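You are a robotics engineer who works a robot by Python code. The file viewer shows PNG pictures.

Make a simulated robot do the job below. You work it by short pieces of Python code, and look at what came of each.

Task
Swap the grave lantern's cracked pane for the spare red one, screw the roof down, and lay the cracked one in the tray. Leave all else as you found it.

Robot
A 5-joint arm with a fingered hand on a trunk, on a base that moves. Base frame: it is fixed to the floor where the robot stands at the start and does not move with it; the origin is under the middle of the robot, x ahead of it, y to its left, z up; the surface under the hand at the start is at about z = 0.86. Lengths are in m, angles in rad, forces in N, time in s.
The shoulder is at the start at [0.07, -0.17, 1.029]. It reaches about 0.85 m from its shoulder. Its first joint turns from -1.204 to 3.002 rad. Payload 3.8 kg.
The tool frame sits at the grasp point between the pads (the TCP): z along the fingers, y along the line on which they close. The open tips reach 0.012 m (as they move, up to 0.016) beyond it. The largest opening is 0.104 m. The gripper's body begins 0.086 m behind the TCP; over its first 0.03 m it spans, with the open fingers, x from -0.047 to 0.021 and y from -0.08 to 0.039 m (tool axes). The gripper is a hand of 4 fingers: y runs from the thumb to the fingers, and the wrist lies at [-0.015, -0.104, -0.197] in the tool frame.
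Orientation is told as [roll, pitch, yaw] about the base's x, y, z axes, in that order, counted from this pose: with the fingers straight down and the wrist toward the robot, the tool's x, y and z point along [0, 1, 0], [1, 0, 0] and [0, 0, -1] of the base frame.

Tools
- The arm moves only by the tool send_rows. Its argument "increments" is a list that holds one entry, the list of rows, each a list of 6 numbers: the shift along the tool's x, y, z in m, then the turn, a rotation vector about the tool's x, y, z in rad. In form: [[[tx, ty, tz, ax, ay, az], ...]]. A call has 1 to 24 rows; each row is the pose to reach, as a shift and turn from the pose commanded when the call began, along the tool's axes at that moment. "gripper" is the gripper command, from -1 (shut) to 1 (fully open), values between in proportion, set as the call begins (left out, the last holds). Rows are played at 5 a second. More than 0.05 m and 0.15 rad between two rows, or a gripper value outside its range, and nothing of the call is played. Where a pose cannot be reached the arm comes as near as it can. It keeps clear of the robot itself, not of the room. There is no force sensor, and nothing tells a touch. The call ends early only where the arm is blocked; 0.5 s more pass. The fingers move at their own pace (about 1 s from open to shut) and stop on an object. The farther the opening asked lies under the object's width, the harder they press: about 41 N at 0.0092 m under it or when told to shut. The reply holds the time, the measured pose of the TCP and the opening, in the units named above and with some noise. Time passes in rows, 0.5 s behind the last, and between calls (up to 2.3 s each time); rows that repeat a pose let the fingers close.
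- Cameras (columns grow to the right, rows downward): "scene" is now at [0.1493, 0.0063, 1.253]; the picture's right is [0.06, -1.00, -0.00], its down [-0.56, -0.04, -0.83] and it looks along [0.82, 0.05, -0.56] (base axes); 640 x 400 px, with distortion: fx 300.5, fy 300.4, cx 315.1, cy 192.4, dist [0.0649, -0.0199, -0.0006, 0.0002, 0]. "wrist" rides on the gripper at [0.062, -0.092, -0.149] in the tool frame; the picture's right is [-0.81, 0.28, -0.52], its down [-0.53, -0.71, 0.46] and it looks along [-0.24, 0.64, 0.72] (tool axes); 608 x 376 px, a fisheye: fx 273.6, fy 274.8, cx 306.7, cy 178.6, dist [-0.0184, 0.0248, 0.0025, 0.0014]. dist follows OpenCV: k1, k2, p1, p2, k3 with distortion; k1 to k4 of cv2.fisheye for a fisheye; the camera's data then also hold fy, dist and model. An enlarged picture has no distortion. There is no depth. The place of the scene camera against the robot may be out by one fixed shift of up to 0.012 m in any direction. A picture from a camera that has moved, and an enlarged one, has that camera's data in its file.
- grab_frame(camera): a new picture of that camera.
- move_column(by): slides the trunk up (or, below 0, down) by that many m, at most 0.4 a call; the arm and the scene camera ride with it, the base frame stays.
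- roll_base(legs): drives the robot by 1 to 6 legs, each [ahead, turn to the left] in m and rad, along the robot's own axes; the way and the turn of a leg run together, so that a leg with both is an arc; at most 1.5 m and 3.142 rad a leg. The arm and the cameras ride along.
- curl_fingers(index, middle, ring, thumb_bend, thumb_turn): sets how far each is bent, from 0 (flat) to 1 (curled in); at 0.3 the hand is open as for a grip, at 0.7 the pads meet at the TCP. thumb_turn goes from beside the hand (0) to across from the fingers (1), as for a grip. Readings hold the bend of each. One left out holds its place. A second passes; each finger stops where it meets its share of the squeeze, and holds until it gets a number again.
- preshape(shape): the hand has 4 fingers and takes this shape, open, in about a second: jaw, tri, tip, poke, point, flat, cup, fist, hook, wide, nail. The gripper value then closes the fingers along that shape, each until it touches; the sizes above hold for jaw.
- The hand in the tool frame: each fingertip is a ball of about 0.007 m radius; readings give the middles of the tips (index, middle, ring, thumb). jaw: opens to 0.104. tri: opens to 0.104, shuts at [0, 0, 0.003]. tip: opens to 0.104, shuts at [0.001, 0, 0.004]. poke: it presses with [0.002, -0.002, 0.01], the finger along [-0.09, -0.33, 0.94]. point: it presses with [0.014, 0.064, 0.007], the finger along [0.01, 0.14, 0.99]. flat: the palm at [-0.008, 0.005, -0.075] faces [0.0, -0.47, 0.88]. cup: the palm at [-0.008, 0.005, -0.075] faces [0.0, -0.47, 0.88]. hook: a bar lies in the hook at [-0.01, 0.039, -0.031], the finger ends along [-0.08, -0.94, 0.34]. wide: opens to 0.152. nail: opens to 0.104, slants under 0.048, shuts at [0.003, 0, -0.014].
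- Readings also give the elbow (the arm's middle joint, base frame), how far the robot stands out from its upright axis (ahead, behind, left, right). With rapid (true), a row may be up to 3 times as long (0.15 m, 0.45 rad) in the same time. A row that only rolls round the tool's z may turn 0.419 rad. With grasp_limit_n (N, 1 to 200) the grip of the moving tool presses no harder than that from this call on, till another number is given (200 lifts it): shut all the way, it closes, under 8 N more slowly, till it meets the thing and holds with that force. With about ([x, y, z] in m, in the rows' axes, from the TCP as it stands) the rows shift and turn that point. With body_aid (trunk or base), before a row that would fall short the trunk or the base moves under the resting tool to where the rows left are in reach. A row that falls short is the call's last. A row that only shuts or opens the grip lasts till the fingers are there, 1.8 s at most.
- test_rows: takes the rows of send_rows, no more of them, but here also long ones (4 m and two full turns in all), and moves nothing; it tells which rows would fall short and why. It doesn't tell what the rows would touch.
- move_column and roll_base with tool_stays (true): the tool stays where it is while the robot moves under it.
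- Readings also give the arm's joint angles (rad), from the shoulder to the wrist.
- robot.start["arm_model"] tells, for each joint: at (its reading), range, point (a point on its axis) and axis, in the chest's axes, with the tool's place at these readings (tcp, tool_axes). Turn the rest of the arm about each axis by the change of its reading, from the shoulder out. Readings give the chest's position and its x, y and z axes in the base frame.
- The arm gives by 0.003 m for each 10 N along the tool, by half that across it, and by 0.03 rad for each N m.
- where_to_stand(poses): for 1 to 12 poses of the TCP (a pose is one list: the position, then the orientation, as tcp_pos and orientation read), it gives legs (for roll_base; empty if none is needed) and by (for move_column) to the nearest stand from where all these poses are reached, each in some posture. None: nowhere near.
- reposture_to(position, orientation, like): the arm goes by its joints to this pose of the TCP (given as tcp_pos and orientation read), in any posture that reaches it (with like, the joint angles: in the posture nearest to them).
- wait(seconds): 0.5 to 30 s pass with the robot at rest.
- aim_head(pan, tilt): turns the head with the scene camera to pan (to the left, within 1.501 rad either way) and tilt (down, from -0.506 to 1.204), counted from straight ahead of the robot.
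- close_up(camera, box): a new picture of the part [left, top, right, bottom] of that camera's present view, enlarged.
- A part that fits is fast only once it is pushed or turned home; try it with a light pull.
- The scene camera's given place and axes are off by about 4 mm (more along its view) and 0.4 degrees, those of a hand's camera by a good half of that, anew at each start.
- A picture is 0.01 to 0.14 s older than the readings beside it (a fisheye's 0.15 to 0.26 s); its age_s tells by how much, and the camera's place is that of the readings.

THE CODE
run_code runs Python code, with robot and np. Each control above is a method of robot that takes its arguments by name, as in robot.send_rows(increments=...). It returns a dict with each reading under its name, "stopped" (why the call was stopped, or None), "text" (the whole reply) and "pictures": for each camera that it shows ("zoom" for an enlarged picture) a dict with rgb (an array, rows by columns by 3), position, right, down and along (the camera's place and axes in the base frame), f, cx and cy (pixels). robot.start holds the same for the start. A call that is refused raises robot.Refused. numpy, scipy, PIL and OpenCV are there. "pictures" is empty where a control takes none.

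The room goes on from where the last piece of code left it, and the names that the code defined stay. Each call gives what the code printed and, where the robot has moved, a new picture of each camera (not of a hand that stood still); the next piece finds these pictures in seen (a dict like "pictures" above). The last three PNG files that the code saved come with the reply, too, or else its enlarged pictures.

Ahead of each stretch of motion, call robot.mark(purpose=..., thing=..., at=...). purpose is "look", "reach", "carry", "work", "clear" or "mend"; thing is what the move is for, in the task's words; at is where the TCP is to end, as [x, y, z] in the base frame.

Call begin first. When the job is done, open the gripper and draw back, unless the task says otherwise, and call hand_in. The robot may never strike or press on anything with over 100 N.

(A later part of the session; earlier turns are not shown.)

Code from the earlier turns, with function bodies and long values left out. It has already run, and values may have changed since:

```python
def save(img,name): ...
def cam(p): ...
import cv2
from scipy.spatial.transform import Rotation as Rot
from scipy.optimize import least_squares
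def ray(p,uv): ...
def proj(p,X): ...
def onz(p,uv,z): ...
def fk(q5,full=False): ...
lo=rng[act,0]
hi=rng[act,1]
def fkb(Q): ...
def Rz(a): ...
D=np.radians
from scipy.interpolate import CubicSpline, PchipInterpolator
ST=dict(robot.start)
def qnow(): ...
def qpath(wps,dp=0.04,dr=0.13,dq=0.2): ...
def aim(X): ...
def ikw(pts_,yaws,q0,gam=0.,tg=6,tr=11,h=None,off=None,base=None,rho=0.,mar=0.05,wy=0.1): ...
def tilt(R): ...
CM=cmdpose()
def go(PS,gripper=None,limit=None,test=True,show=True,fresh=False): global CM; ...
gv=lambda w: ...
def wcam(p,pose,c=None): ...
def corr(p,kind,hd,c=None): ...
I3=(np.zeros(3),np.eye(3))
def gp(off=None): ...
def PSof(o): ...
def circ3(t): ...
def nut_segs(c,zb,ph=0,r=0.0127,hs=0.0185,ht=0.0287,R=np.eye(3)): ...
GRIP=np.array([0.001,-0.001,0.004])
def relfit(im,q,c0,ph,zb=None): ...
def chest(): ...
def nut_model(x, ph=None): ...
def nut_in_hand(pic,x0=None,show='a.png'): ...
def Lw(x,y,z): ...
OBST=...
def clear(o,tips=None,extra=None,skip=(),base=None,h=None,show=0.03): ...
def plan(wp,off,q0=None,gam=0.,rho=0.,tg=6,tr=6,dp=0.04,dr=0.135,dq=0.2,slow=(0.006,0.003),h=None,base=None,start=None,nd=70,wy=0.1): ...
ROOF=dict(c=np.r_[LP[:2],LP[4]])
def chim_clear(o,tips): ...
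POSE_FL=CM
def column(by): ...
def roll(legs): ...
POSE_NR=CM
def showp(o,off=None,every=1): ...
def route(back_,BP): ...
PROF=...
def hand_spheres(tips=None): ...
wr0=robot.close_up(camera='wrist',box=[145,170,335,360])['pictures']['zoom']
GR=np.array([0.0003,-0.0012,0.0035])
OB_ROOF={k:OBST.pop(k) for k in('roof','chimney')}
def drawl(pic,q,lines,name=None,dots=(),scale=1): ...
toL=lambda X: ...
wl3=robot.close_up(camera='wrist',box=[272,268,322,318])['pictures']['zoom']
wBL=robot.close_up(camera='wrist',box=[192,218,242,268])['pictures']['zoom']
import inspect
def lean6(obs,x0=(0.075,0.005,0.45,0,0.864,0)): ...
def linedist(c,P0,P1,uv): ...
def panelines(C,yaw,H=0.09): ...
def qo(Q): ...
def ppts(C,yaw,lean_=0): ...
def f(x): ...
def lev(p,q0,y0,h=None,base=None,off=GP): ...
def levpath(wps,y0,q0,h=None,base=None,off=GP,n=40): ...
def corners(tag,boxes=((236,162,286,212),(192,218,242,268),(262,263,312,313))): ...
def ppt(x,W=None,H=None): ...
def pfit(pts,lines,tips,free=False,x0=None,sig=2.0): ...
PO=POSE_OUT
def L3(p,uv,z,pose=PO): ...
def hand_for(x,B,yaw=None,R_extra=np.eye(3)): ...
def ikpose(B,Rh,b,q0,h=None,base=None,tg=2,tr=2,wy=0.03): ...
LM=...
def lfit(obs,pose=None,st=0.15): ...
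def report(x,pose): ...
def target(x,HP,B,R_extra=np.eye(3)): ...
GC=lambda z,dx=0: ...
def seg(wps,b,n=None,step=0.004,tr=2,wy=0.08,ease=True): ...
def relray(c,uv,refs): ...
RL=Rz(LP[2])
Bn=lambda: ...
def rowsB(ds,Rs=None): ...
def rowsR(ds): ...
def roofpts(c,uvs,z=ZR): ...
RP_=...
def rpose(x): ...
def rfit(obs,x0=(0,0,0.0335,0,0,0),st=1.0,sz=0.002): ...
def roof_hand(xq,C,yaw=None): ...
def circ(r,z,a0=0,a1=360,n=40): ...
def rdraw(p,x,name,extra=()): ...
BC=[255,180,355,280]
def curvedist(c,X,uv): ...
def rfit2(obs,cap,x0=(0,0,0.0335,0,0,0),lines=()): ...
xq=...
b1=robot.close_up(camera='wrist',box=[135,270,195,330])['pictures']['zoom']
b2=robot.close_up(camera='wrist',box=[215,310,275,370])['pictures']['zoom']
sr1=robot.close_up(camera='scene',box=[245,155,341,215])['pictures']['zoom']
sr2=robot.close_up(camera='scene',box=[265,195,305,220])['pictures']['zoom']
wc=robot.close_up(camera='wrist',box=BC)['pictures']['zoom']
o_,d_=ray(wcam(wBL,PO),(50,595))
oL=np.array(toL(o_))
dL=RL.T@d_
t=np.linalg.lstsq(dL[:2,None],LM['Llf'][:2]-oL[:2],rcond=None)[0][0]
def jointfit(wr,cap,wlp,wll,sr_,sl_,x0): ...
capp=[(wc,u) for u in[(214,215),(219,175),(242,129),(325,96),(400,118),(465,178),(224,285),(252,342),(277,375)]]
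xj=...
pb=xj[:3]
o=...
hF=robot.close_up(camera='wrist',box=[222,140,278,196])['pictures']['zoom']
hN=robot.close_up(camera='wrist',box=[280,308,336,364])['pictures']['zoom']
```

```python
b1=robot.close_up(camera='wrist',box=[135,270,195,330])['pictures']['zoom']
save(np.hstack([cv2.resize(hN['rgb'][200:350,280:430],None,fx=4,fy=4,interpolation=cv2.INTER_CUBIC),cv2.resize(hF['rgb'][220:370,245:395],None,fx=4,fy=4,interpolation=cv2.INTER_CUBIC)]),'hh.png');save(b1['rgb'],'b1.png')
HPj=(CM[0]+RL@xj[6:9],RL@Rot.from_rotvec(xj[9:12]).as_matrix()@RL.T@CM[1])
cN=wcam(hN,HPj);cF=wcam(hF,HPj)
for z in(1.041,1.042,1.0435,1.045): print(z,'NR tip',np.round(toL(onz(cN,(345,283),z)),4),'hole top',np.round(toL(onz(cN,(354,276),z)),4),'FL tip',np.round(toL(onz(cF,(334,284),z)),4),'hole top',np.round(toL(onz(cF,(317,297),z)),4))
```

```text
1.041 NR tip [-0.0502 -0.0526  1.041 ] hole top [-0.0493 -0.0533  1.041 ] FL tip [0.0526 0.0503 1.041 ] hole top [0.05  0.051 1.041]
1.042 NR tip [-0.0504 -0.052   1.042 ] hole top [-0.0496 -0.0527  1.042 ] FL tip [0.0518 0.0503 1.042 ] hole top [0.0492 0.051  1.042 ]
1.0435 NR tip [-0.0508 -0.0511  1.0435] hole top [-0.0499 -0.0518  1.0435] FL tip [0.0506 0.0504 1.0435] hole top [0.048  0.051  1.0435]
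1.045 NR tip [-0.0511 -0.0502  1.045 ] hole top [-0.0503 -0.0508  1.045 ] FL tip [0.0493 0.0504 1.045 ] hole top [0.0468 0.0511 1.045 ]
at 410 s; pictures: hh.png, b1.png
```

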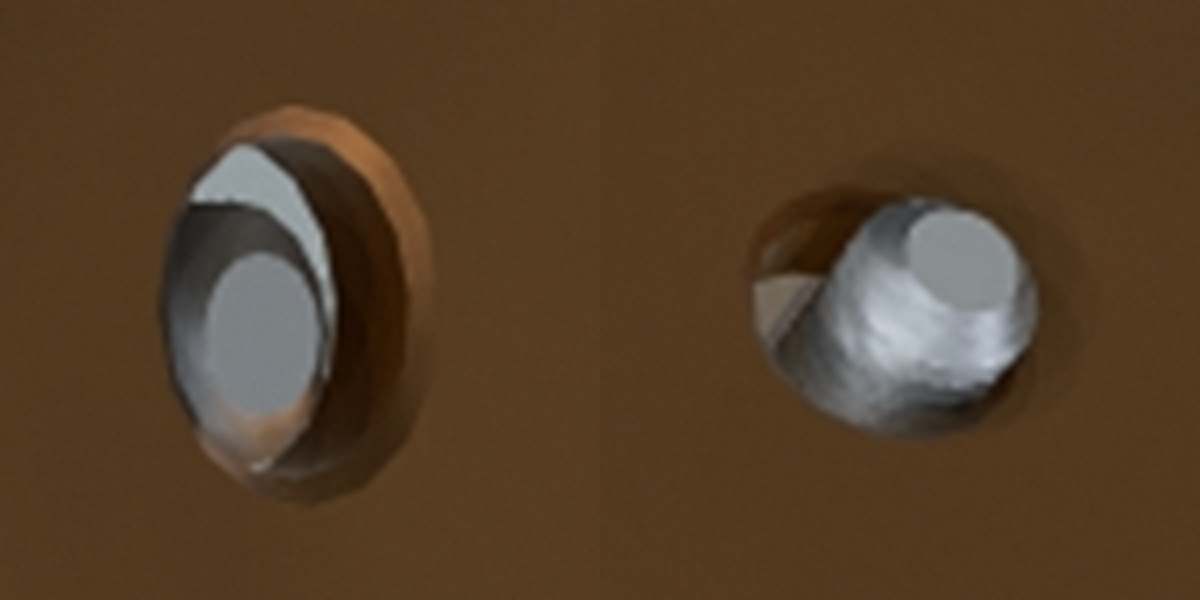

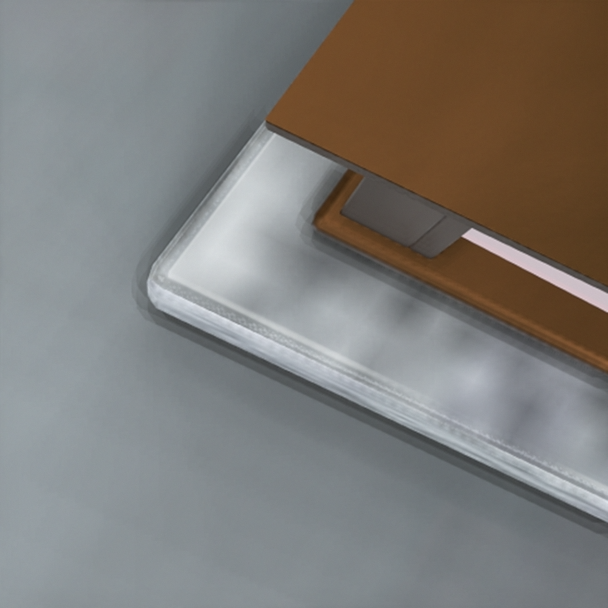

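```python
o=rowsB([(-0.0003,-0.0013,0),(-0.0003,-0.0013,-0.001),(-0.0003,-0.0013,-0.0025),(-0.0003,-0.0013,-0.0037),(-0.0003,-0.0013,-0.004)]);showp(o,pb,4)
go(PSof(o))
hF=robot.close_up(camera='wrist',box=[222,140,278,196])['pictures']['zoom'];save(hF['rgb'],'hF.png')
hN=robot.close_up(camera='wrist',box=[280,308,336,364])['pictures']['zoom'];save(hN['rgb'],'hN.png')
```

```text
0 [0.6226 0.0263 1.0406] [-2.6 -1.3 -0.1] [ 0.81 -0.08  1.27 -1.42 -0.09] 0.0
4 [0.6226 0.0263 1.0366] [-2.6 -1.3 -0.1] [ 0.81 -0.08  1.27 -1.41 -0.09] 0.0
t 411.1 tcp [0.6252, 0.0254, 1.0714] ori [ 0.1 -1.1 -2.5] w 0.0156 q [ 0.806 -0.079  1.265 -1.41  -0.087] chest [-0.049, 0.2474, 1.3697] hd -9.87 stopped None
meas-cmd (array([0.0007, 0.0017, 0.    ]), array([0.21, 0.13, 0.04])) tilt [-2.5 -1.1  0.1]
at 411 s; pictures: scene, wrist, hF.png, hN.png
```

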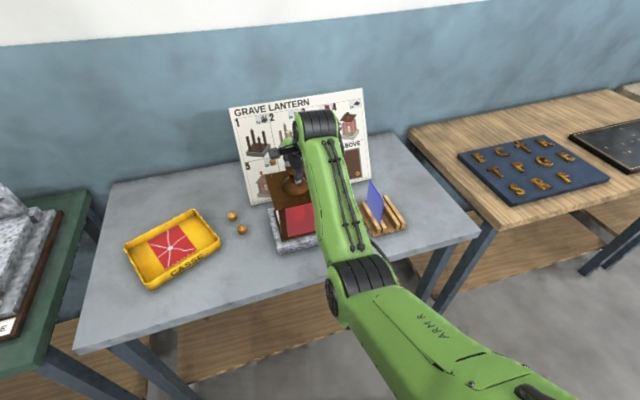

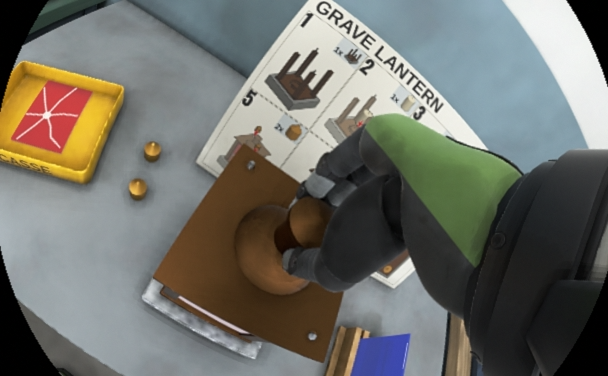

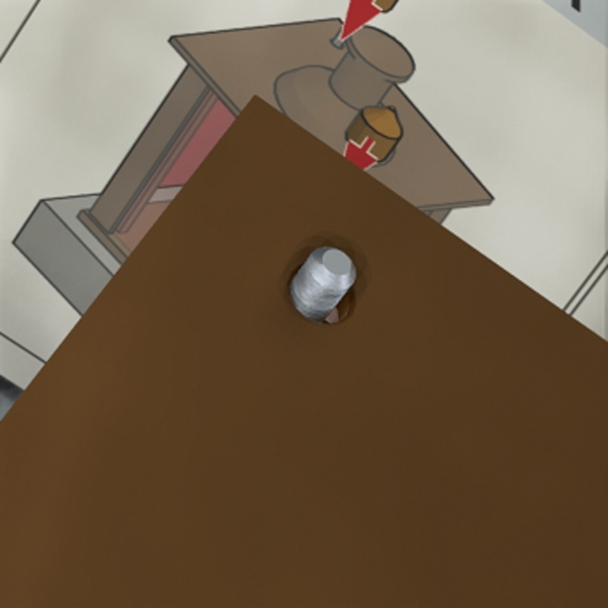

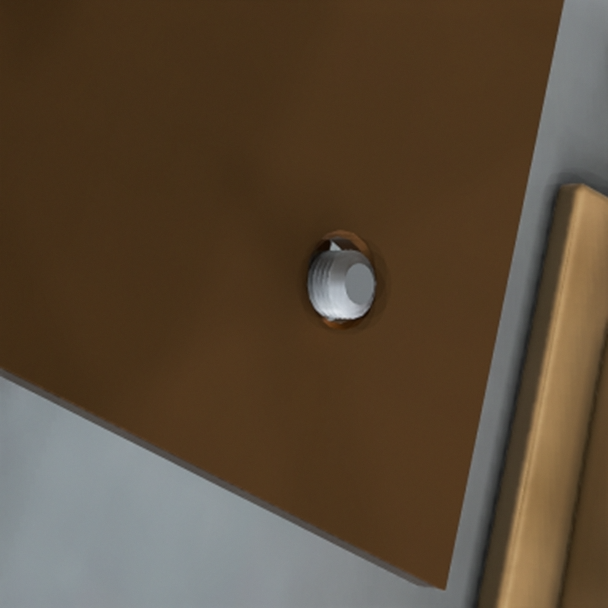

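```python
o=rowsB([(0,0.0002,-0.003),(0,0.0003,-0.006),(0,0.0003,-0.008),(0,0.0003,-0.009),(0,0.0003,-0.0092)]);showp(o,pb,4)
go(PSof(o))
hF=robot.close_up(camera='wrist',box=[222,140,278,196])['pictures']['zoom'];save(hF['rgb'],'hF.png')
hN=robot.close_up(camera='wrist',box=[280,308,336,364])['pictures']['zoom'];save(hN['rgb'],'hN.png')
sr1=robot.close_up(camera='scene',box=[245,160,357,230])['pictures']['zoom'];save(sr1['rgb'],'sr1.png')
print(POSE_NR,POSE_FL,GRIP)
```

```text
0 [0.6226 0.0265 1.0336] [-2.6 -1.3 -0.1] [ 0.8  -0.08  1.26 -1.4  -0.09] 0.0
4 [0.6226 0.0266 1.0274] [-2.6 -1.3 -0.1] [ 0.79 -0.08  1.25 -1.38 -0.09] 0.0
t 412.2 tcp [0.6225, 0.0252, 1.0642] ori [-0.1 -1.4 -2.6] w 0.0157 q [ 0.796 -0.079  1.26  -1.389 -0.089] chest [-0.0494, 0.2475, 1.3697] hd -9.87 stopped None
meas-cmd (array([-0.0021,  0.0012,  0.002 ]), array([-0.04, -0.08, -0.02])) tilt [-2.6 -1.4 -0.1]
(array([0.6771, 0.1826, 0.8784]), array([[ 0.938 ,  0.341 , -0.0626],
       [ 0.334 , -0.9371, -0.1014],
       [-0.0933,  0.0742, -0.9929]])) (array([0.7356, 0.1958, 0.8769]), array([[ 0.9759,  0.2079, -0.0666],
       [ 0.2084, -0.978 ,  0.0005],
       [-0.065 , -0.0144, -0.9978]])) [ 0.001 -0.001  0.004]
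at 412 s; pictures: scene, wrist, hF.png, hN.png, sr1.png
```

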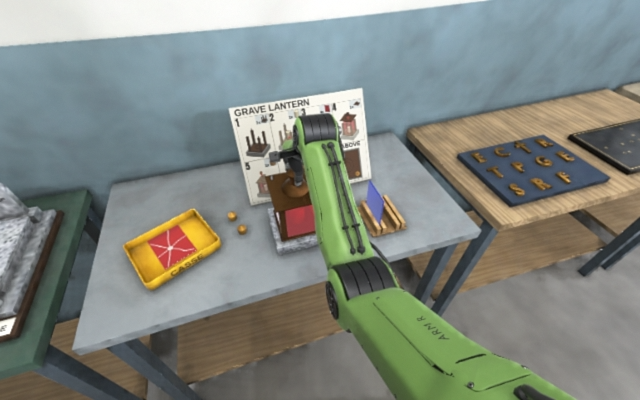

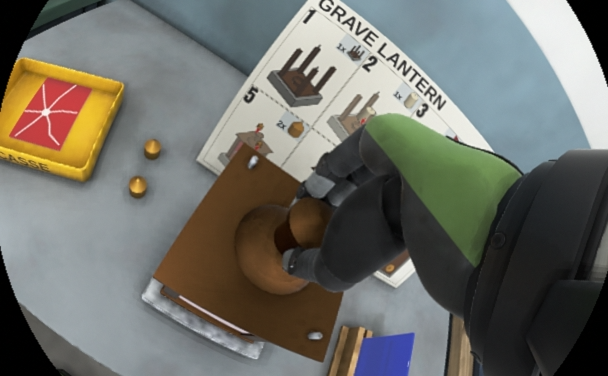

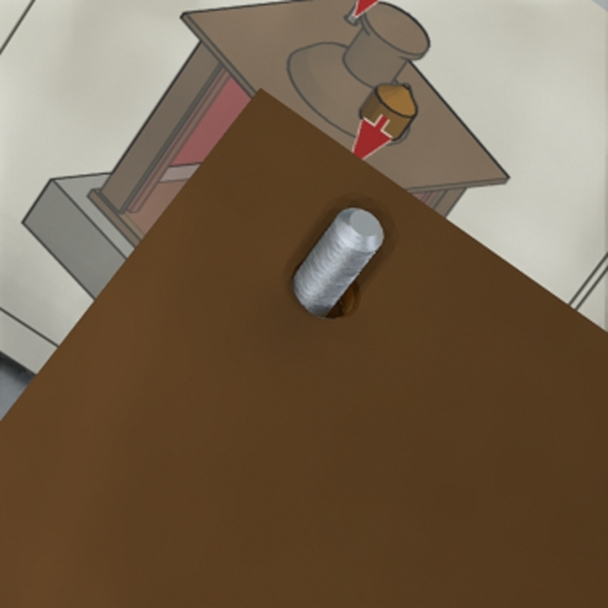

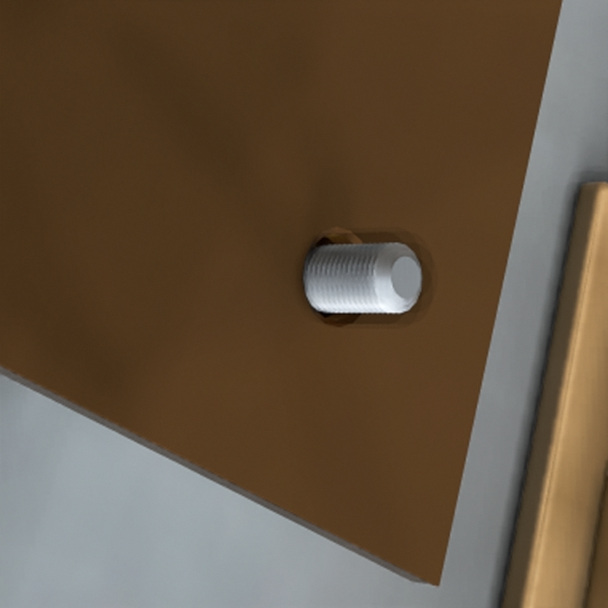

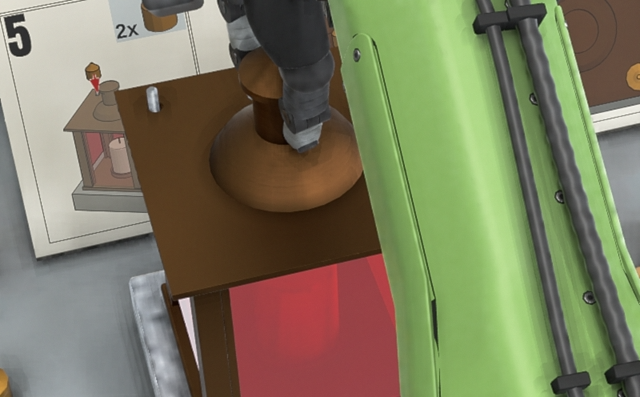

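```python
robot.mark(purpose='clear',thing='roof',at=[0.622,0.026,1.125])
ROOF['c']=np.array([0.6223,0.0276,1.0297])
p0=gp(GR);T=tilt(CM[1])
o=plan([list(p0)+[T[0]],list(p0+[0,0,0.062])+[-2.0]],GR,gam=D(np.array([T[1],0])),dp=0.025,slow=(0.008,0.012),tg=2,tr=2,wy=0.02);showp(o,GR)
print(chim_clear(o,[[0.0093,0.0363,0.0039],[-0.0087,0.0365,0.0043],[-0.0256,-0.0071,-0.0561],[-0.0001,-0.0368,0.0032]]))
go([CM,CM]+PSof(o),gripper=gv(0.058))
OBST.update(OB_ROOF)
wr1=robot.close_up(camera='wrist',box=[120,150,346,376])['pictures']['zoom'];save(wr1['rgb'],'wr1.png')
sr1=robot.close_up(camera='scene',box=[245,160,357,230])['pictures']['zoom'];save(sr1['rgb'],'sr1.png')
SNR=(-0.121,0.445,D(49.7));SFL=(-0.0574,0.521,D(49.7))
NUTN=np.array([0.676,0.1795,0.860]);NUTF=np.array([0.7375,0.1955,0.860]);STN=Lw(-0.0507,-0.0513,1.0297);STF=Lw(0.0511,0.0505,1.0297);print(STN,STF)
qs=[1.0,1.5,0.5,-1.6,1.0]
for nm,X,b,h in(('nutN',NUTN+[0,0,0.012],SNR,1.055),('nutN up',NUTN+[0,0,0.25],SNR,1.055),('studN',STN+[0,0,0.012],SNR,1.055),('studN up',STN+[0,0,0.09],SNR,1.055),('nutF',NUTF+[0,0,0.012],SFL,1.105),('nutF from NR',NUTF+[0,0,0.012],SNR,1.055),('studF',STF+[0,0,0.012],SFL,1.105)):
    a=lev(X,qs,-70,h,b,GRIP);print(nm,tilt(a['R']).round(1),a['q'].round(2),round(a['ep'],4))
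print(list(OBST))
```

```text
0 [0.6235 0.0243 1.0686] [-2.6 -1.1 -0.1] [ 0.81 -0.08  1.26 -1.41 -0.09] 0.0
1 [0.6235 0.0243 1.0877] [-2.4 -0.7 -0.1] [ 0.84 -0.08  1.28 -1.46 -0.09] 0.0
2 [0.6235 0.0243 1.1076] [-2.3 -0.3 -0.1] [ 0.88 -0.08  1.28 -1.51 -0.09] 0.0
3 [0.6235 0.0243 1.1206] [-2.2  0.  -0.2] [ 0.9  -0.08  1.29 -1.54 -0.09] 0.0
[(11, 'thumb'), (9, 'thumb'), (23, 'thumb'), (35, 'thumb')]
t 415.5 tcp [0.6257, 0.0236, 1.123] ori [-0.1  0.1 -2.2] w 0.0598 q [ 0.902 -0.08   1.279 -1.539 -0.087] chest [-0.0499, 0.2474, 1.3697] hd -9.87 stopped None
meas-cmd (array([ 0.001 , -0.0004, -0.0011]), array([0.05, 0.1 , 0.06])) tilt [-2.2  0.1 -0.1]
[ 0.5669 -0.0186  1.0297] [0.678  0.073  1.0297]
nutN [-81.4  -0.   -0. ] [ 0.89  1.17  0.75 -1.81  1.28] 0.0
nutN up [10.7 -5.2 -0.6] [ 1.97  1.15  0.63 -1.71 -0.57] 0.015
studN [-80.9   0.   -0. ] [ 1.13  1.59  0.76 -1.85  0.8 ] 0.0
studN up [-53.  -15.6   0.6] [ 1.35  1.61  1.05 -1.73  0.29] 0.0292
nutF [-84.9  -0.   -0. ] [ 0.9   1.2   0.48 -1.58  1.31] 0.0
nutF from NR [-48.5  -0.    0. ] [ 1.11  1.13  0.53 -1.38  0.74] 0.0
studF [-73.8   0.   -0. ] [ 1.14  1.5   0.62 -1.66  0.77] 0.0
['table', 'stone', 'body', 'board', 'wall', 'rack', 'blue', 'bench', 'trayN', 'trayF', 'trayL', 'trayR', 'nutFL', 'studFL', 'studNR', 'nutNR', 'trayB', 'roof', 'chimney']
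at 415 s; pictures: scene, wrist, wr1.png, sr1.png
```

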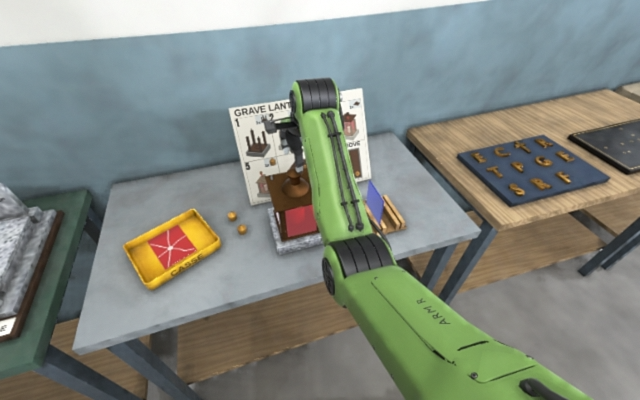

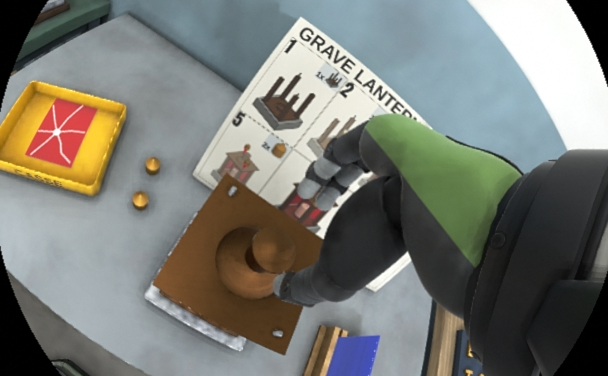

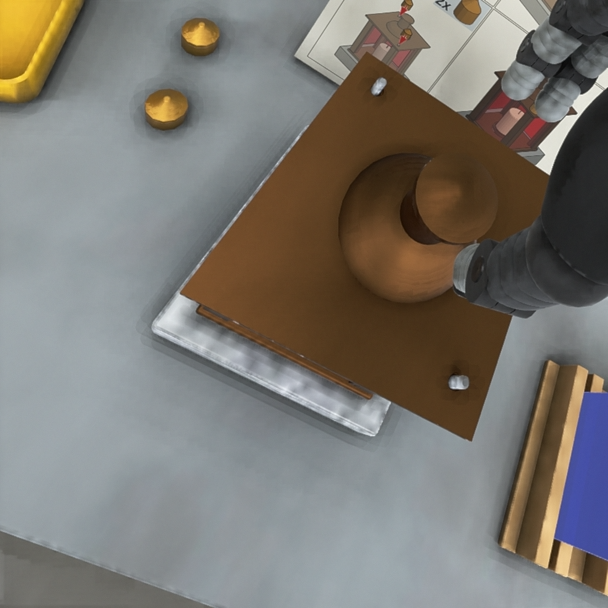

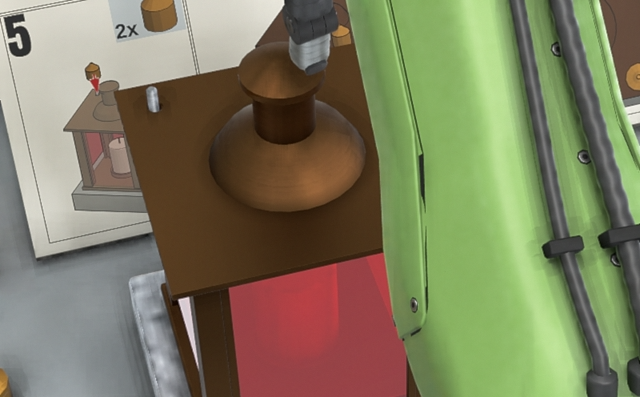

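```python
aP=ikw([NUTN+[0,0,0.012+0.065]],[D(-72)],[0.95,1.25,0.75,-1.85,1.15],0,4,4,h=1.055,off=GRIP,base=SNR,wy=0.01)[0];print(aP['q'].round(2),tilt(aP['R']).round(1),aP['ep'])
q0=ikw([gp(GR)],[D(tilt(CM[1])[0])],qnow(),0,4,4,off=GR)[0]['q']
Q=qpath([q0,[0.93,0.35,1.32,-1.78,0.35],[0.95,0.85,1.08,-1.88,0.8],aP['q']],dp=0.045,dr=0.135);o=qo(Q);showp(o,GRIP,3);clear(o)
legs=route(0.19,SNR);print(legs)
# sweep of the hand and arm during the drive and the trunk's descent
def atbase(q,b,h):
    p,R=fk(q);A=Rz(b[2]);return dict(q=q,p=A@p+[b[0],b[1],h],R=A@R)
for h in(1.3,1.2,1.1,1.055): print(h,end=' ');clear([atbase(aP['q'],SNR,h)],base=SNR,h=h,show=0.07)
```

```text
[ 0.98  1.22  0.87 -1.85  1.07] [-71.6  -0.    0.4] 6.772346569505725e-06
0 [ 0.6117 -0.0166  1.1226] [-8.8  1.9 -0.1] [ 0.91 -0.01  1.3  -1.59 -0.01] 0.0
3 [ 0.5657 -0.1375  1.1343] [-29.6   6.   -1. ] [ 0.92  0.2   1.32 -1.72  0.21] 0.0
6 [ 0.5085 -0.2521  1.1557] [-51.    6.1  -2.2] [ 0.93  0.42  1.31 -1.8   0.42] 0.0
9 [ 0.4312 -0.3562  1.1639] [-73.    7.1  -4.4] [ 0.94  0.63  1.21 -1.86  0.61] 0.0
12 [ 0.3389 -0.4464  1.1794] [-94.2   6.   -5.6] [ 0.95  0.83  1.09 -1.88  0.78] 0.0
15 [ 0.2371 -0.5205  1.2123] [-113.3    2.7   -3.6] [ 0.96  1.03  0.98 -1.88  0.93] 0.0
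18 [ 0.1245 -0.5735  1.2509] [-131.1   -0.     0.4] [ 0.98  1.22  0.87 -1.85  1.07] 0.0
clear {}
turning point [-0.2374  0.2808]
[[-0.19, 0], [0, np.float64(1.212993719832809)], [np.float64(0.20155106916535379), np.float64(-0.1733142975675348)]]
1.3 clear {}
1.2 clear {'studFL': (0.069, 'finger1', 0), 'roof': (0.0664, 'finger1', 0)}
1.1 clear {'body': (0.0421, 'finger1', 0), 'studFL': (0.0482, 'finger1', 0), 'roof': (0.0329, 'finger1', 0)}
1.055 clear {'table': (0.0694, 'finger0', 0), 'stone': (0.0558, 'finger1', 0), 'body': (0.0421, 'finger1', 0), 'trayN': (0.0515, 'thumb', 0), 'trayR': (0.049, 'thumb', 0), 'nutFL': (0.0604, 'finger0', 0), 'studFL': (0.0588, 'palm', 0), 'nutNR': (0.0446, 'finger0', 0), 'roof': (0.0379, 'palm', 0)}
at 415 s; pictures: none, as the robot has not moved
```

```python
robot.mark(purpose='reach',thing='brass finial (near right)',at=[0.676,0.180,0.876])
Qe=list(Q[:-1])+[Q[-2]+(Q[-1]-Q[-2])*0.7,Q[-1]]
go(PSof(qo(Qe)),gripper=gv(0.038))
roll(legs)
print(chest(),gp(),tilt(CM[1]))
```

```text
t 419.9 tcp [0.123, -0.5738, 1.2536] ori [   0.5    0.1 -131.2] w 0.0389 q [ 0.981  1.22   0.864 -1.854  1.066] chest [-0.0511, 0.2475, 1.3692] hd -9.87 stopped None
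meas-cmd (array([-0.0001, -0.0003, -0.0013]), array([ 0.01, -0.13, -0.07])) tilt [-131.2    0.1    0.5]
t 425.8 tcp [0.6745, 0.1827, 1.2557] ori [  0.3   0.  -71.2] w 0.0389 q [ 0.979  1.22   0.866 -1.854  1.065] chest [-0.1225, 0.4444, 1.3686] hd -9.87 stopped None
chest from tool [-0.122   0.4465  1.369 ] 50.0 read [-0.1225  0.4444  1.3686] 49.94
(array([-0.1222,  0.4457,  1.3688]), array([[ 0.6435, -0.7654,  0.    ],
       [ 0.7654,  0.6435,  0.    ],
       [ 0.    ,  0.    ,  1.    ]]), np.float64(0.8717046292730481)) [0.6764 0.1852 1.251 ] [-71.2686  -0.0113   0.3366]
at 426 s; pictures: scene, wrist
```

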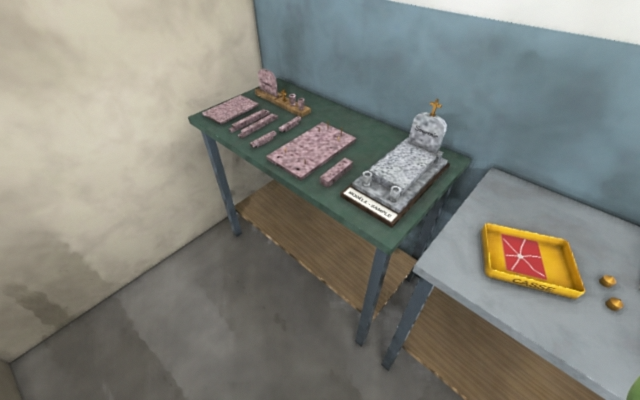

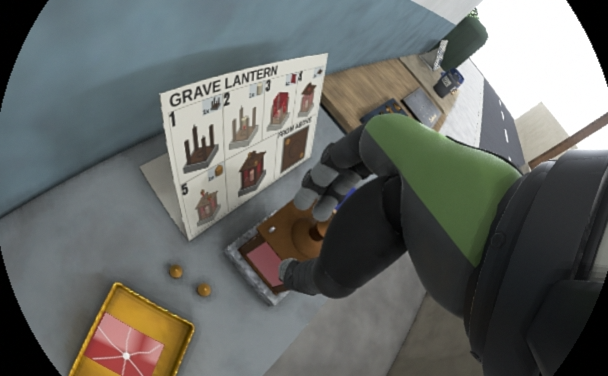

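```python
g=seen['wrist'];cw=wcam(g,CM);print('nut NR',onz(cw,(204.5,290),0.872),'FL',onz(cw,(176,271),0.872),'stud FL',onz(cw,(272,229),1.036))
column(1.055-chest()[0][2])
c,A,hd=chest();d=A.T@(np.array([0.66,0.10,0.95])-c);print('pan',np.arctan2(d[1],d[0]))
aim([0.66,0.10,0.95])
wn=robot.close_up(camera='wrist',box=[170,195,290,315])['pictures']['zoom'];save(wn['rgb'],'wn.png');print(gp(),tilt(CM[1]))
```

```text
nut NR [0.6743 0.1777 0.872 ] FL [0.7369 0.1935 0.872 ] stud FL [0.6767 0.0691 1.036 ]
t 429.9 tcp [0.6755, 0.1832, 0.9419] ori [  0.2  -0.1 -71.4] w 0.0389 q [ 0.977  1.218  0.862 -1.852  1.066] chest [-0.1219, 0.446, 1.0581] hd 49.94 stopped None
chest from tool [-0.1222  0.4457  1.055 ] 49.95 read [-0.1219  0.446   1.0581] 49.94
pan -1.288017689837724
[0.6764 0.1852 0.9371] [-71.2686  -0.0154   0.3324]
at 432 s; pictures: scene, wrist, wn.png
```

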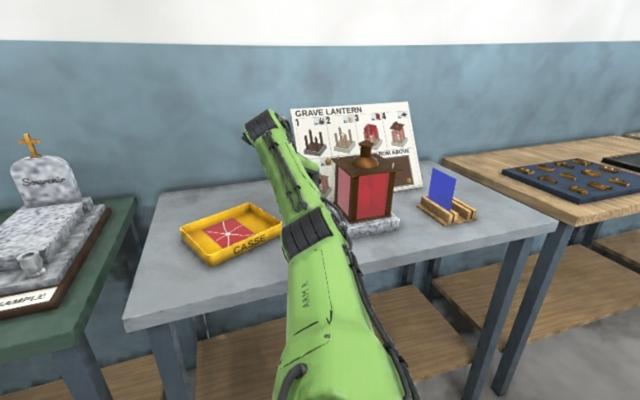

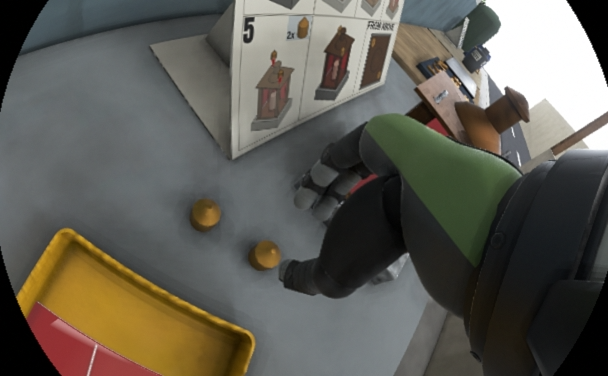

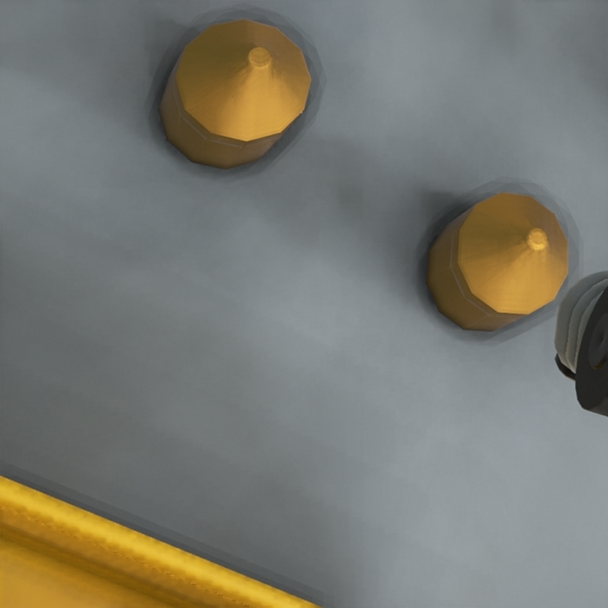

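```python
cn=wcam(wn,CM)
for dz in(-0.002,0,0.002): print(dz,'NR',onz(cn,(538,239),0.889+dz).round(4),onz(cn,(513,254),0.878+dz).round(4),'FL',onz(cn,(260,57),0.889+dz).round(4),'sep',np.linalg.norm(onz(cn,(260,57),0.889+dz)-onz(cn,(538,239),0.889+dz)).round(4))
print('sep before',np.linalg.norm([0.7379-0.6762,0.195-0.1793]))
X=onz(cn,(538,239),0.889);save(drawl(wn,cn,nut_segs(X,0.860)),'wn_o.png')
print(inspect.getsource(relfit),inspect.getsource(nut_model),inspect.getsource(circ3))
```

```text
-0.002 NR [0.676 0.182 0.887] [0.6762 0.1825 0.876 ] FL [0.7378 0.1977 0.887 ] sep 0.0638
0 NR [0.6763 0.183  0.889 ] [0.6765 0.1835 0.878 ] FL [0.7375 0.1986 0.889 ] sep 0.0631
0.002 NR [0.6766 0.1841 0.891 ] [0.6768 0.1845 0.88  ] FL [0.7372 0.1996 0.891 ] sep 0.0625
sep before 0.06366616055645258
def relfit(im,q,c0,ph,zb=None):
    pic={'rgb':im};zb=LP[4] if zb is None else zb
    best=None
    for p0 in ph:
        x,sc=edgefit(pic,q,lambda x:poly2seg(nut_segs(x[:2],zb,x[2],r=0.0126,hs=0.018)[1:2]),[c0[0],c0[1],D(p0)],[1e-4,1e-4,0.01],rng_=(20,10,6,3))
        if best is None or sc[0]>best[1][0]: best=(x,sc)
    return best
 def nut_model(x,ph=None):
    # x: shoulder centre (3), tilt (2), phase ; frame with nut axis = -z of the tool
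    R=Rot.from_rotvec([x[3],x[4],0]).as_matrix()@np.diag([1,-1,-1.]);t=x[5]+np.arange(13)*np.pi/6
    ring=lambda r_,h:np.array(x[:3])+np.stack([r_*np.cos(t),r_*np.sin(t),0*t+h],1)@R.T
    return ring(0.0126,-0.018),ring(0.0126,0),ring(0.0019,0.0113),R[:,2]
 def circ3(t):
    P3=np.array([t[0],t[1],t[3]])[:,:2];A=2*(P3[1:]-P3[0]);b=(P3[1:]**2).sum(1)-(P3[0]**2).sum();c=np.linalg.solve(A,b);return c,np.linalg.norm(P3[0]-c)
at 432 s; pictures: wn_o.png
```

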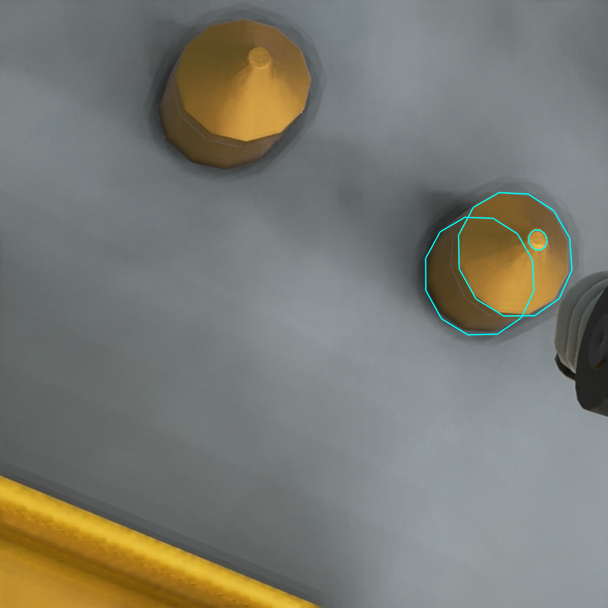

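```python
G=np.array([0.6762,0.1826,0.8715]);p0=gp()
lp=levpath([p0,G+[0,0,0.03],G],-71.3,qnow(),off=GRIP,n=8);lp[0][3]=tilt(CM[1])[0]
o=plan(lp,GRIP,tg=2,tr=2,wy=0.02,dp=0.025,slow=(0.008,0.003));showp(o,GRIP,2);clear(o,skip=('nutNR',))
go(PSof(o))
BOXN=[260,195,340,275]
wn=robot.close_up(camera='wrist',box=BOXN)['pictures']['zoom'];save(drawl(wn,wcam(wn,CM),nut_segs(G,0.8595)),'wn_o.png');print(ST['fingertips'])
```

```text
0 [0.6763 0.1841 0.9268] [-72.7   0.   -0. ] [ 0.96  1.21  0.85 -1.85  1.1 ] 0.0
2 [0.6762 0.1826 0.8904] [-78.9   0.    0. ] [ 0.91  1.18  0.78 -1.82  1.23] 0.0
4 [0.6762 0.1826 0.8749] [-80.9  -0.   -0. ] [ 0.9   1.17  0.75 -1.81  1.28] 0.0
5 [0.6762 0.1826 0.8715] [-81.4  -0.    0. ] [ 0.89  1.17  0.75 -1.8   1.29] 0.0
clear {'table': (0.0043, 'finger0', 5), 'trayN': (0.0254, 'thumb', 5), 'trayR': (0.0164, 'thumb', 5), 'trayB': (0.0284, 'thumb', 5)}
t 433.3 tcp [0.6755, 0.1817, 0.8754] ori [  0.1   0.3 -81.4] w 0.0389 q [ 0.899  1.173  0.749 -1.808  1.281] chest [-0.1219, 0.4469, 1.0528] hd 49.94 stopped None
meas-cmd (array([ 0.0001,  0.0002, -0.0001]), array([ 0.36, -0.06,  0.  ])) tilt [-81.4   0.3   0.1]
[[0.0089, 0.0265, 0.0041], [-0.0074, 0.0258, 0.0038], [-0.0249, -0.0066, -0.0546], [-0.0004, -0.0263, 0.0022]]
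at 433 s; pictures: scene, wrist, wn_o.png
```

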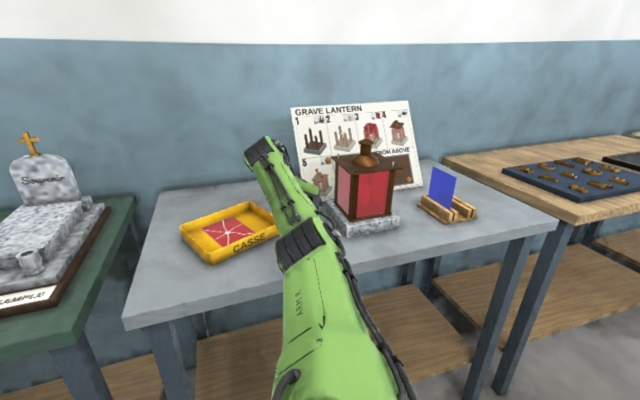

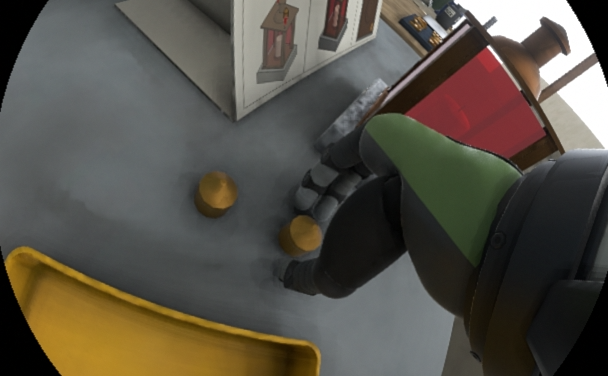

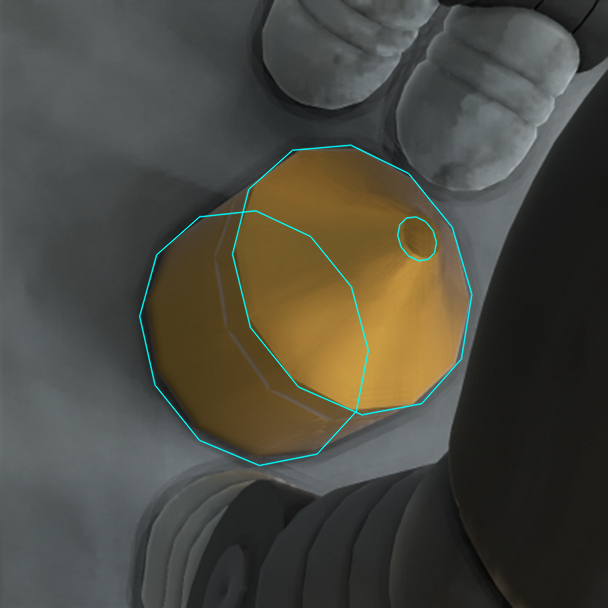

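```python
go([CM],gripper=-1,limit=10);print(ST['fingertips'])
wn=robot.close_up(camera='wrist',box=BOXN)['pictures']['zoom'];xn,nb,na=nut_in_hand(wn)
OB_N=OBST.pop('nutNR')
nuts=np.array([list(nb+[0,0,-0.008])+[0.0135]])
STNc=STN+[0.0003,0.002,0]
def tryplan(wp,**k):
    o=plan(wp,GRIP,**k);showp(o,GRIP,2);clear(o,extra=nuts,skip=('chimney',),show=0.02);print('chim',min(chim_clear(o,ST['fingertips'])));return o
p0=gp();E=STNc+[0,0,0.0133+0.012+0.010]
aE=lev(E,[1.13,1.59,0.76,-1.85,0.8],-75,off=GRIP);print('end',tilt(aE['R']).round(1),aE['q'].round(2))
yE=tilt(aE['R'])[0]
o=tryplan([list(p0)+[-81.4],list(p0+[0,0,0.03])+[-77],[0.665,0.178,0.99,-66],[0.628,0.14,1.068,-62],[0.578,0.06,1.078,-68],[0.567,0.0,1.072,yE+1],list(E)+[yE]],tg=4,tr=4,wy=0.01,dp=0.035,slow=(0.006,0.004))
```

```text
t 435.2 tcp [0.6749, 0.1808, 0.8739] ori [ -0.1   0.2 -81.4] w 0.0184 q [ 0.899  1.173  0.747 -1.806  1.281] chest [-0.1216, 0.4469, 1.0529] hd 49.94 stopped None
meas-cmd (array([-0.0005, -0.0007, -0.0016]), array([0.22, 0.09, 0.  ])) tilt [-81.4   0.2  -0.1]
[[0.0078, 0.015, 0.0043], [-0.0088, 0.0135, 0.0042], [-0.0254, -0.0064, -0.0609], [0.0013, -0.0188, 0.0024]]
nut in hand: shoulder [ 0.0008 -0.0013 -0.001 ] tilt deg [0.6 1.4] bottom [ 0.0012 -0.0014  0.0169] (153, 202)
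end [-65.8  -0.    0. ] [ 1.27  1.6   0.81 -1.81  0.51]
0 [0.6762 0.1826 0.8812] [-80.   -0.   -0.1] [ 0.9   1.18  0.76 -1.81  1.26] 0.0
2 [0.6738 0.1817 0.9382] [-71.8  -0.    0. ] [ 0.98  1.22  0.87 -1.86  1.07] 0.0
4 [0.6611 0.1753 1.0056] [-63.5  -0.4   1.3] [ 1.09  1.28  0.98 -1.92  0.86] 0.0
6 [0.6367 0.1503 1.0603] [-55.5  -1.1   1.3] [ 1.21  1.34  1.05 -1.96  0.63] 0.0002
8 [0.6058 0.1116 1.0742] [-42.    4.   -2.2] [ 1.39  1.39  0.97 -1.96  0.26] 0.0018
10 [0.5786 0.0619 1.078 ] [-48.7   4.   -2. ] [ 1.38  1.48  0.95 -1.96  0.28] 0.0015
12 [0.572  0.0371 1.077 ] [-63.6   1.3  -0.9] [ 1.26  1.54  0.94 -1.96  0.53] 0.0002
14 [ 0.567  -0.0022  1.0715] [-65.    0.3  -0.2] [ 1.27  1.58  0.86 -1.86  0.51] 0.0
16 [ 0.5672 -0.0166  1.065 ] [-65.8  -0.    0. ] [ 1.27  1.6   0.81 -1.81  0.51] 0.0
clear {'table': (0.0027, 'held', 0), 'studNR': (0.0036, 'held', 16), 'roof': (0.0181, 'held', 16)}
chim (1, 'finger0')
at 435 s; pictures: scene, wrist, a.png
```

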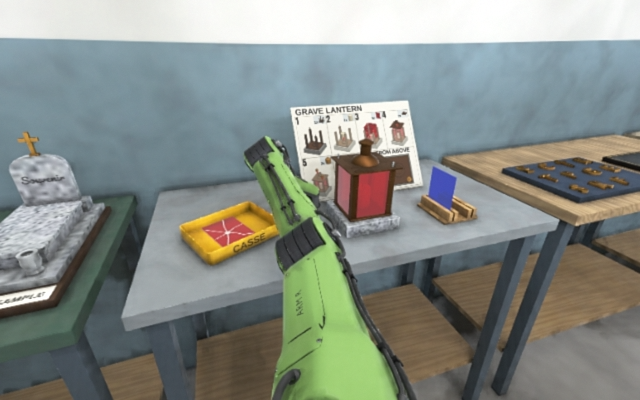

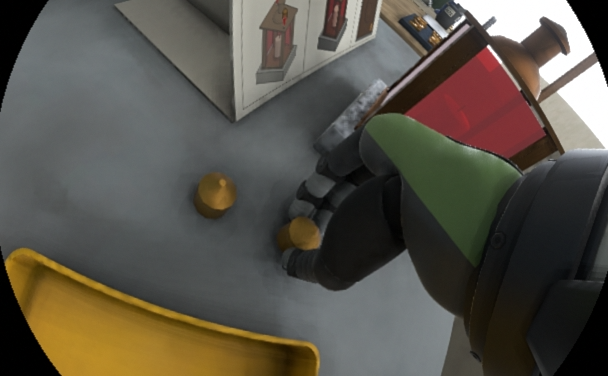

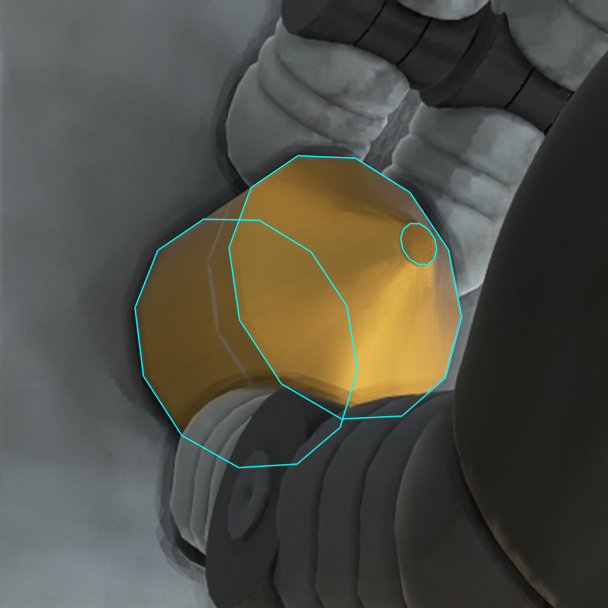

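```python
o=tryplan([list(p0)+[-81.4],list(p0+[0,0,0.03])+[-77],[0.66,0.18,0.985,-66],[0.612,0.15,1.062,-62],[0.562,0.07,1.075,-63],[0.558,0.01,1.072,-65],list(E)+[yE]],tg=8,tr=8,wy=0.06,dp=0.035,slow=(0.006,0.004))
print(chim_clear(o,ST['fingertips']))
```

```text
0 [0.6762 0.1826 0.8812] [-79.9  -0.   -0.1] [ 0.9   1.18  0.76 -1.81  1.25] 0.0
2 [0.6723 0.1821 0.9379] [-71.6   0.   -0.4] [ 0.97  1.22  0.87 -1.87  1.06] 0.0
4 [0.6545 0.1782 1.0001] [-64.9   1.3   0.3] [ 1.08  1.27  0.98 -1.96  0.88] 0.0001
6 [0.6472 0.1746 1.0161] [-62.7  15.    6.8] [ 1.38  1.27  0.8  -1.96  0.78] 0.0007
8 [0.6376 0.169  1.0333] [-58.4  27.   16.8] [ 1.66  1.3   0.65 -1.96  0.74] 0.0009
10 [0.6262 0.1613 1.0495] [-51.   37.   30.3] [ 1.93  1.34  0.53 -1.96  0.72] 0.0013
12 [0.6137 0.1515 1.0611] [-39.6  44.5  47.9] [ 2.2   1.39  0.44 -1.96  0.73] 0.0018
14 [0.5997 0.1377 1.0664] [-24.2  47.6  69.4] [ 2.47  1.45  0.37 -1.96  0.74] 0.0032
16 [0.5925 0.1291 1.0688] [-24.7  38.2  60.2] [ 2.36  1.43  0.43 -1.96  0.52] 0.0083
18 [0.5788 0.1103 1.0721] [-20.4  33.1  65.7] [ 2.48  1.46  0.45 -1.96  0.45] 0.013
20 [0.5616 0.067  1.075 ] [-29.6  29.2  63.6] [ 2.47  1.51  0.6  -1.96  0.43] 0.0125
22 [0.5604 0.0555 1.0748] [-39.9  26.   48.5] [ 2.23  1.5   0.7  -1.96  0.42] 0.0108
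24 [0.5595 0.0453 1.0744] [-49.5  24.4  38.4] [ 2.05  1.52  0.76 -1.96  0.48] 0.0096
26 [0.5591 0.0398 1.0742] [-55.8  17.8  23.8] [ 1.79  1.52  0.83 -1.96  0.47] 0.0085
28 [0.5587 0.0335 1.0738] [-60.2  10.3  10.1] [ 1.52  1.54  0.88 -1.96  0.47] 0.0064
30 [0.558  0.0144 1.0724] [-64.9   2.8  -1.7] [ 1.27  1.57  0.9  -1.94  0.5 ] 0.0
32 [ 0.5647 -0.0116  1.0667] [-65.6   0.6  -0.3] [ 1.27  1.59  0.83 -1.84  0.51] 0.0
33 [ 0.5672 -0.0166  1.065 ] [-65.8  -0.    0. ] [ 1.27  1.6   0.81 -1.81  0.51] 0.0
clear {'table': (0.0027, 'held', 0), 'body': (0.0064, 'palm', 14), 'studNR': (0.0036, 'held', 33), 'roof': (0.0034, 'palm', 14)}
chim (-8, 'palm')
[(100, 'palm'), (87, 'palm'), (75, 'palm'), (73, 'palm'), (76, 'finger2'), (67, 'palm'), (56, 'palm'), (44, 'palm'), (34, 'palm'), (25, 'palm'), (19, 'palm'), (14, 'palm'), (8, 'palm'), (1, 'palm'), (-3, 'palm'), (-6, 'palm'), (-6, 'palm'), (-8, 'palm'), (-2, 'finger0'), (5, 'finger0'), (11, 'finger0'), (13, 'finger0'), (14, 'finger0'), (16, 'finger0'), (17, 'finger0'), (18, 'finger0'), (18, 'finger0'), (19, 'finger0'), (19, 'finger0'), (21, 'finger0'), (28, 'finger0'), (38, 'finger0'), (39, 'finger0'), (38, 'thumb')]
at 435 s; pictures: none, as the robot has not moved
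```

```python
from scipy.optimize import minimize
def optpath(qa,qb,via,tips,held,marg=0.02,skip=(),n=26,ends=(2,2),wt=1.0):
    S,N=hand_spheres(tips)
    if held is not None: S=np.r_[S,held]
    S=S[[i for i in range(len(S)) if S[i,2]>-0.11]]
    c,A,_=chest();k=len(via);pl=np.concatenate([np.linspace(a,b,6) for a,b in zip(PROF[:-1],PROF[1:])])
    boxes=[OBST[b] for b in OBST if b in('body','roof','board','studFL','studNR','nutFL','nutNR','stone','trayR','trayN') and b not in skip]
    ts=np.linspace(0,1,n)
    def Qof(x): return CubicSpline(np.linspace(0,1,k+2),np.r_[[qa],x.reshape(k,5),[qb]],bc_type='natural')(ts)
    ramp=np.minimum(1,np.minimum(np.arange(n)/ends[0],np.arange(n)[::-1]/ends[1]))
    def f(x):
        Q=Qof(x);p,R,_,_=fkb(Q);p=p@A.T+c;R=A@R;Pw=p[:,None]+np.einsum('nij,sj->nsi',R,S[:,:3]);r=[]
        for bc,bh,bR in boxes:
            d=np.abs((Pw-bc)@bR)-bh;d=np.linalg.norm(np.maximum(d,0),axis=2)+np.minimum(d.max(2),0)-S[:,3];r.append(np.maximum(marg*ramp-d.min(1),0)/0.001)
        W=Pw-ROOF['c'];rz=np.stack([np.hypot(W[...,0],W[...,1]),W[...,2]],-1);d=(np.linalg.norm(rz[:,:,None]-pl,axis=3).min(2)-S[:,3]).min(1);r.append(np.maximum(marg*ramp-d,0)/0.001)
        r.append(wt*np.degrees(R[:,:2,2]).ravel()/5);r.append(np.diff(Q,axis=0).ravel()*14);r.append(np.diff(p,axis=0).ravel()*60);r.append(np.diff(Q,2,axis=0).ravel()*40)
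        r.append(np.maximum(lo+0.05-Q,0).ravel()*300);r.append(np.maximum(Q-hi+0.05,0).ravel()*300)
        return np.concatenate(r)
    s=least_squares(f,np.array(via).ravel(),max_nfev=60);return Qof(s.x)
def qof(pose,q0=None):
    y,g,r=tilt(pose[1]);return ikw([pose[0]],[D(y)],qnow() if q0 is None else q0,D(g),2,2,rho=D(r),wy=0.05)[0]['q']
qa=lev(p0+[0,0,0.035],qnow(),-77,off=GRIP)['q'];aE2=lev(E+[0,0,0.012],aE['q'],yE,off=GRIP);qb=aE2['q']
via=[ikw([p],[D(-55)],[1.3,1.3,0.8,-1.8,0.5],0,6,6,off=GRIP,wy=0.01)[0]['q'] for p in((0.68,0.17,1.02),(0.655,0.10,1.11),(0.605,0.02,1.125))]
Qc=optpath(qa,qb,via,ST['fingertips'],nuts,skip=('studNR',))
o=qo(Qc);showp(o,GRIP,2);clear(o,extra=nuts,skip=('chimney',),show=0.03);print(chim_clear(o,ST['fingertips']))
```

```text
0 [0.6762 0.1826 0.9065] [-76.4   0.    0. ] [ 0.93  1.2   0.81 -1.83  1.17] 0.0
2 [0.6538 0.1233 0.9464] [-77.3  -2.2  -2. ] [ 0.94  1.31  0.81 -1.85  1.07] 0.0
4 [0.6245 0.0689 0.9871] [-78.   -4.1  -4. ] [ 0.95  1.42  0.81 -1.87  0.96] 0.0
6 [0.5893 0.0207 1.0279] [-78.4  -5.6  -6.1] [ 0.96  1.53  0.81 -1.88  0.84] 0.0
8 [ 0.549  -0.0215  1.0674] [-78.2  -6.7  -8.1] [ 0.98  1.63  0.82 -1.9   0.72] 0.0
10 [ 0.503  -0.06    1.1043] [-78.1  -7.6 -10.4] [ 1.    1.74  0.83 -1.91  0.59] 0.0
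12 [ 0.4503 -0.0962  1.1389] [-78.5  -8.5 -13.2] [ 1.    1.85  0.82 -1.91  0.47] 0.0
14 [ 0.3902 -0.1296  1.1737] [-79.9  -9.6 -16.4] [ 0.99  1.96  0.8  -1.91  0.36] 0.0
16 [ 0.3241 -0.1563  1.2086] [-81.8 -10.5 -19.2] [ 0.97  2.08  0.77 -1.9   0.25] 0.0
18 [ 0.2537 -0.1759  1.2353] [-82.9 -10.1 -20.8] [ 1.    2.2   0.76 -1.9   0.13] 0.0
20 [ 0.1796 -0.1922  1.2393] [-82.1  -7.8 -20.8] [ 1.09  2.31  0.8  -1.91 -0.01] 0.0
22 [ 0.103  -0.2068  1.2116] [-79.5  -3.9 -19.5] [ 1.25  2.4   0.88 -1.93 -0.19] 0.0
24 [ 0.028  -0.2145  1.1538] [-75.9   0.7 -17.4] [ 1.46  2.49  0.99 -1.96 -0.38] 0.0
25 [-0.007  -0.2135  1.116 ] [-73.9   3.1 -16.2] [ 1.57  2.54  1.05 -1.98 -0.48] 0.0
clear {'table': (0.0281, 'held', 0), 'body': (-0.0413, 'finger1', 4), 'studFL': (0.0053, 'finger0', 3), 'studNR': (-0.0002, 'held', 7), 'roof': (-0.0146, 'palm', 2)}
[(86, 'palm'), (51, 'palm'), (19, 'palm'), (-2, 'finger2'), (-10, 'finger2'), (-16, 'palm'), (-7, 'finger0'), (20, 'thumb'), (46, 'thumb'), (75, 'thumb'), (108, 'thumb'), (142, 'thumb'), (173, 'camera'), (197, 'camera'), (223, 'camera'), (251, 'camera'), (282, 'camera'), (314, 'camera'), (346, 'camera'), (377, 'camera'), (409, 'camera'), (439, 'camera'), (469, 'camera'), (498, 'camera'), (526, 'camera'), (552, 'camera')]
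at 435 s; pictures: none, as the robot has not moved
```

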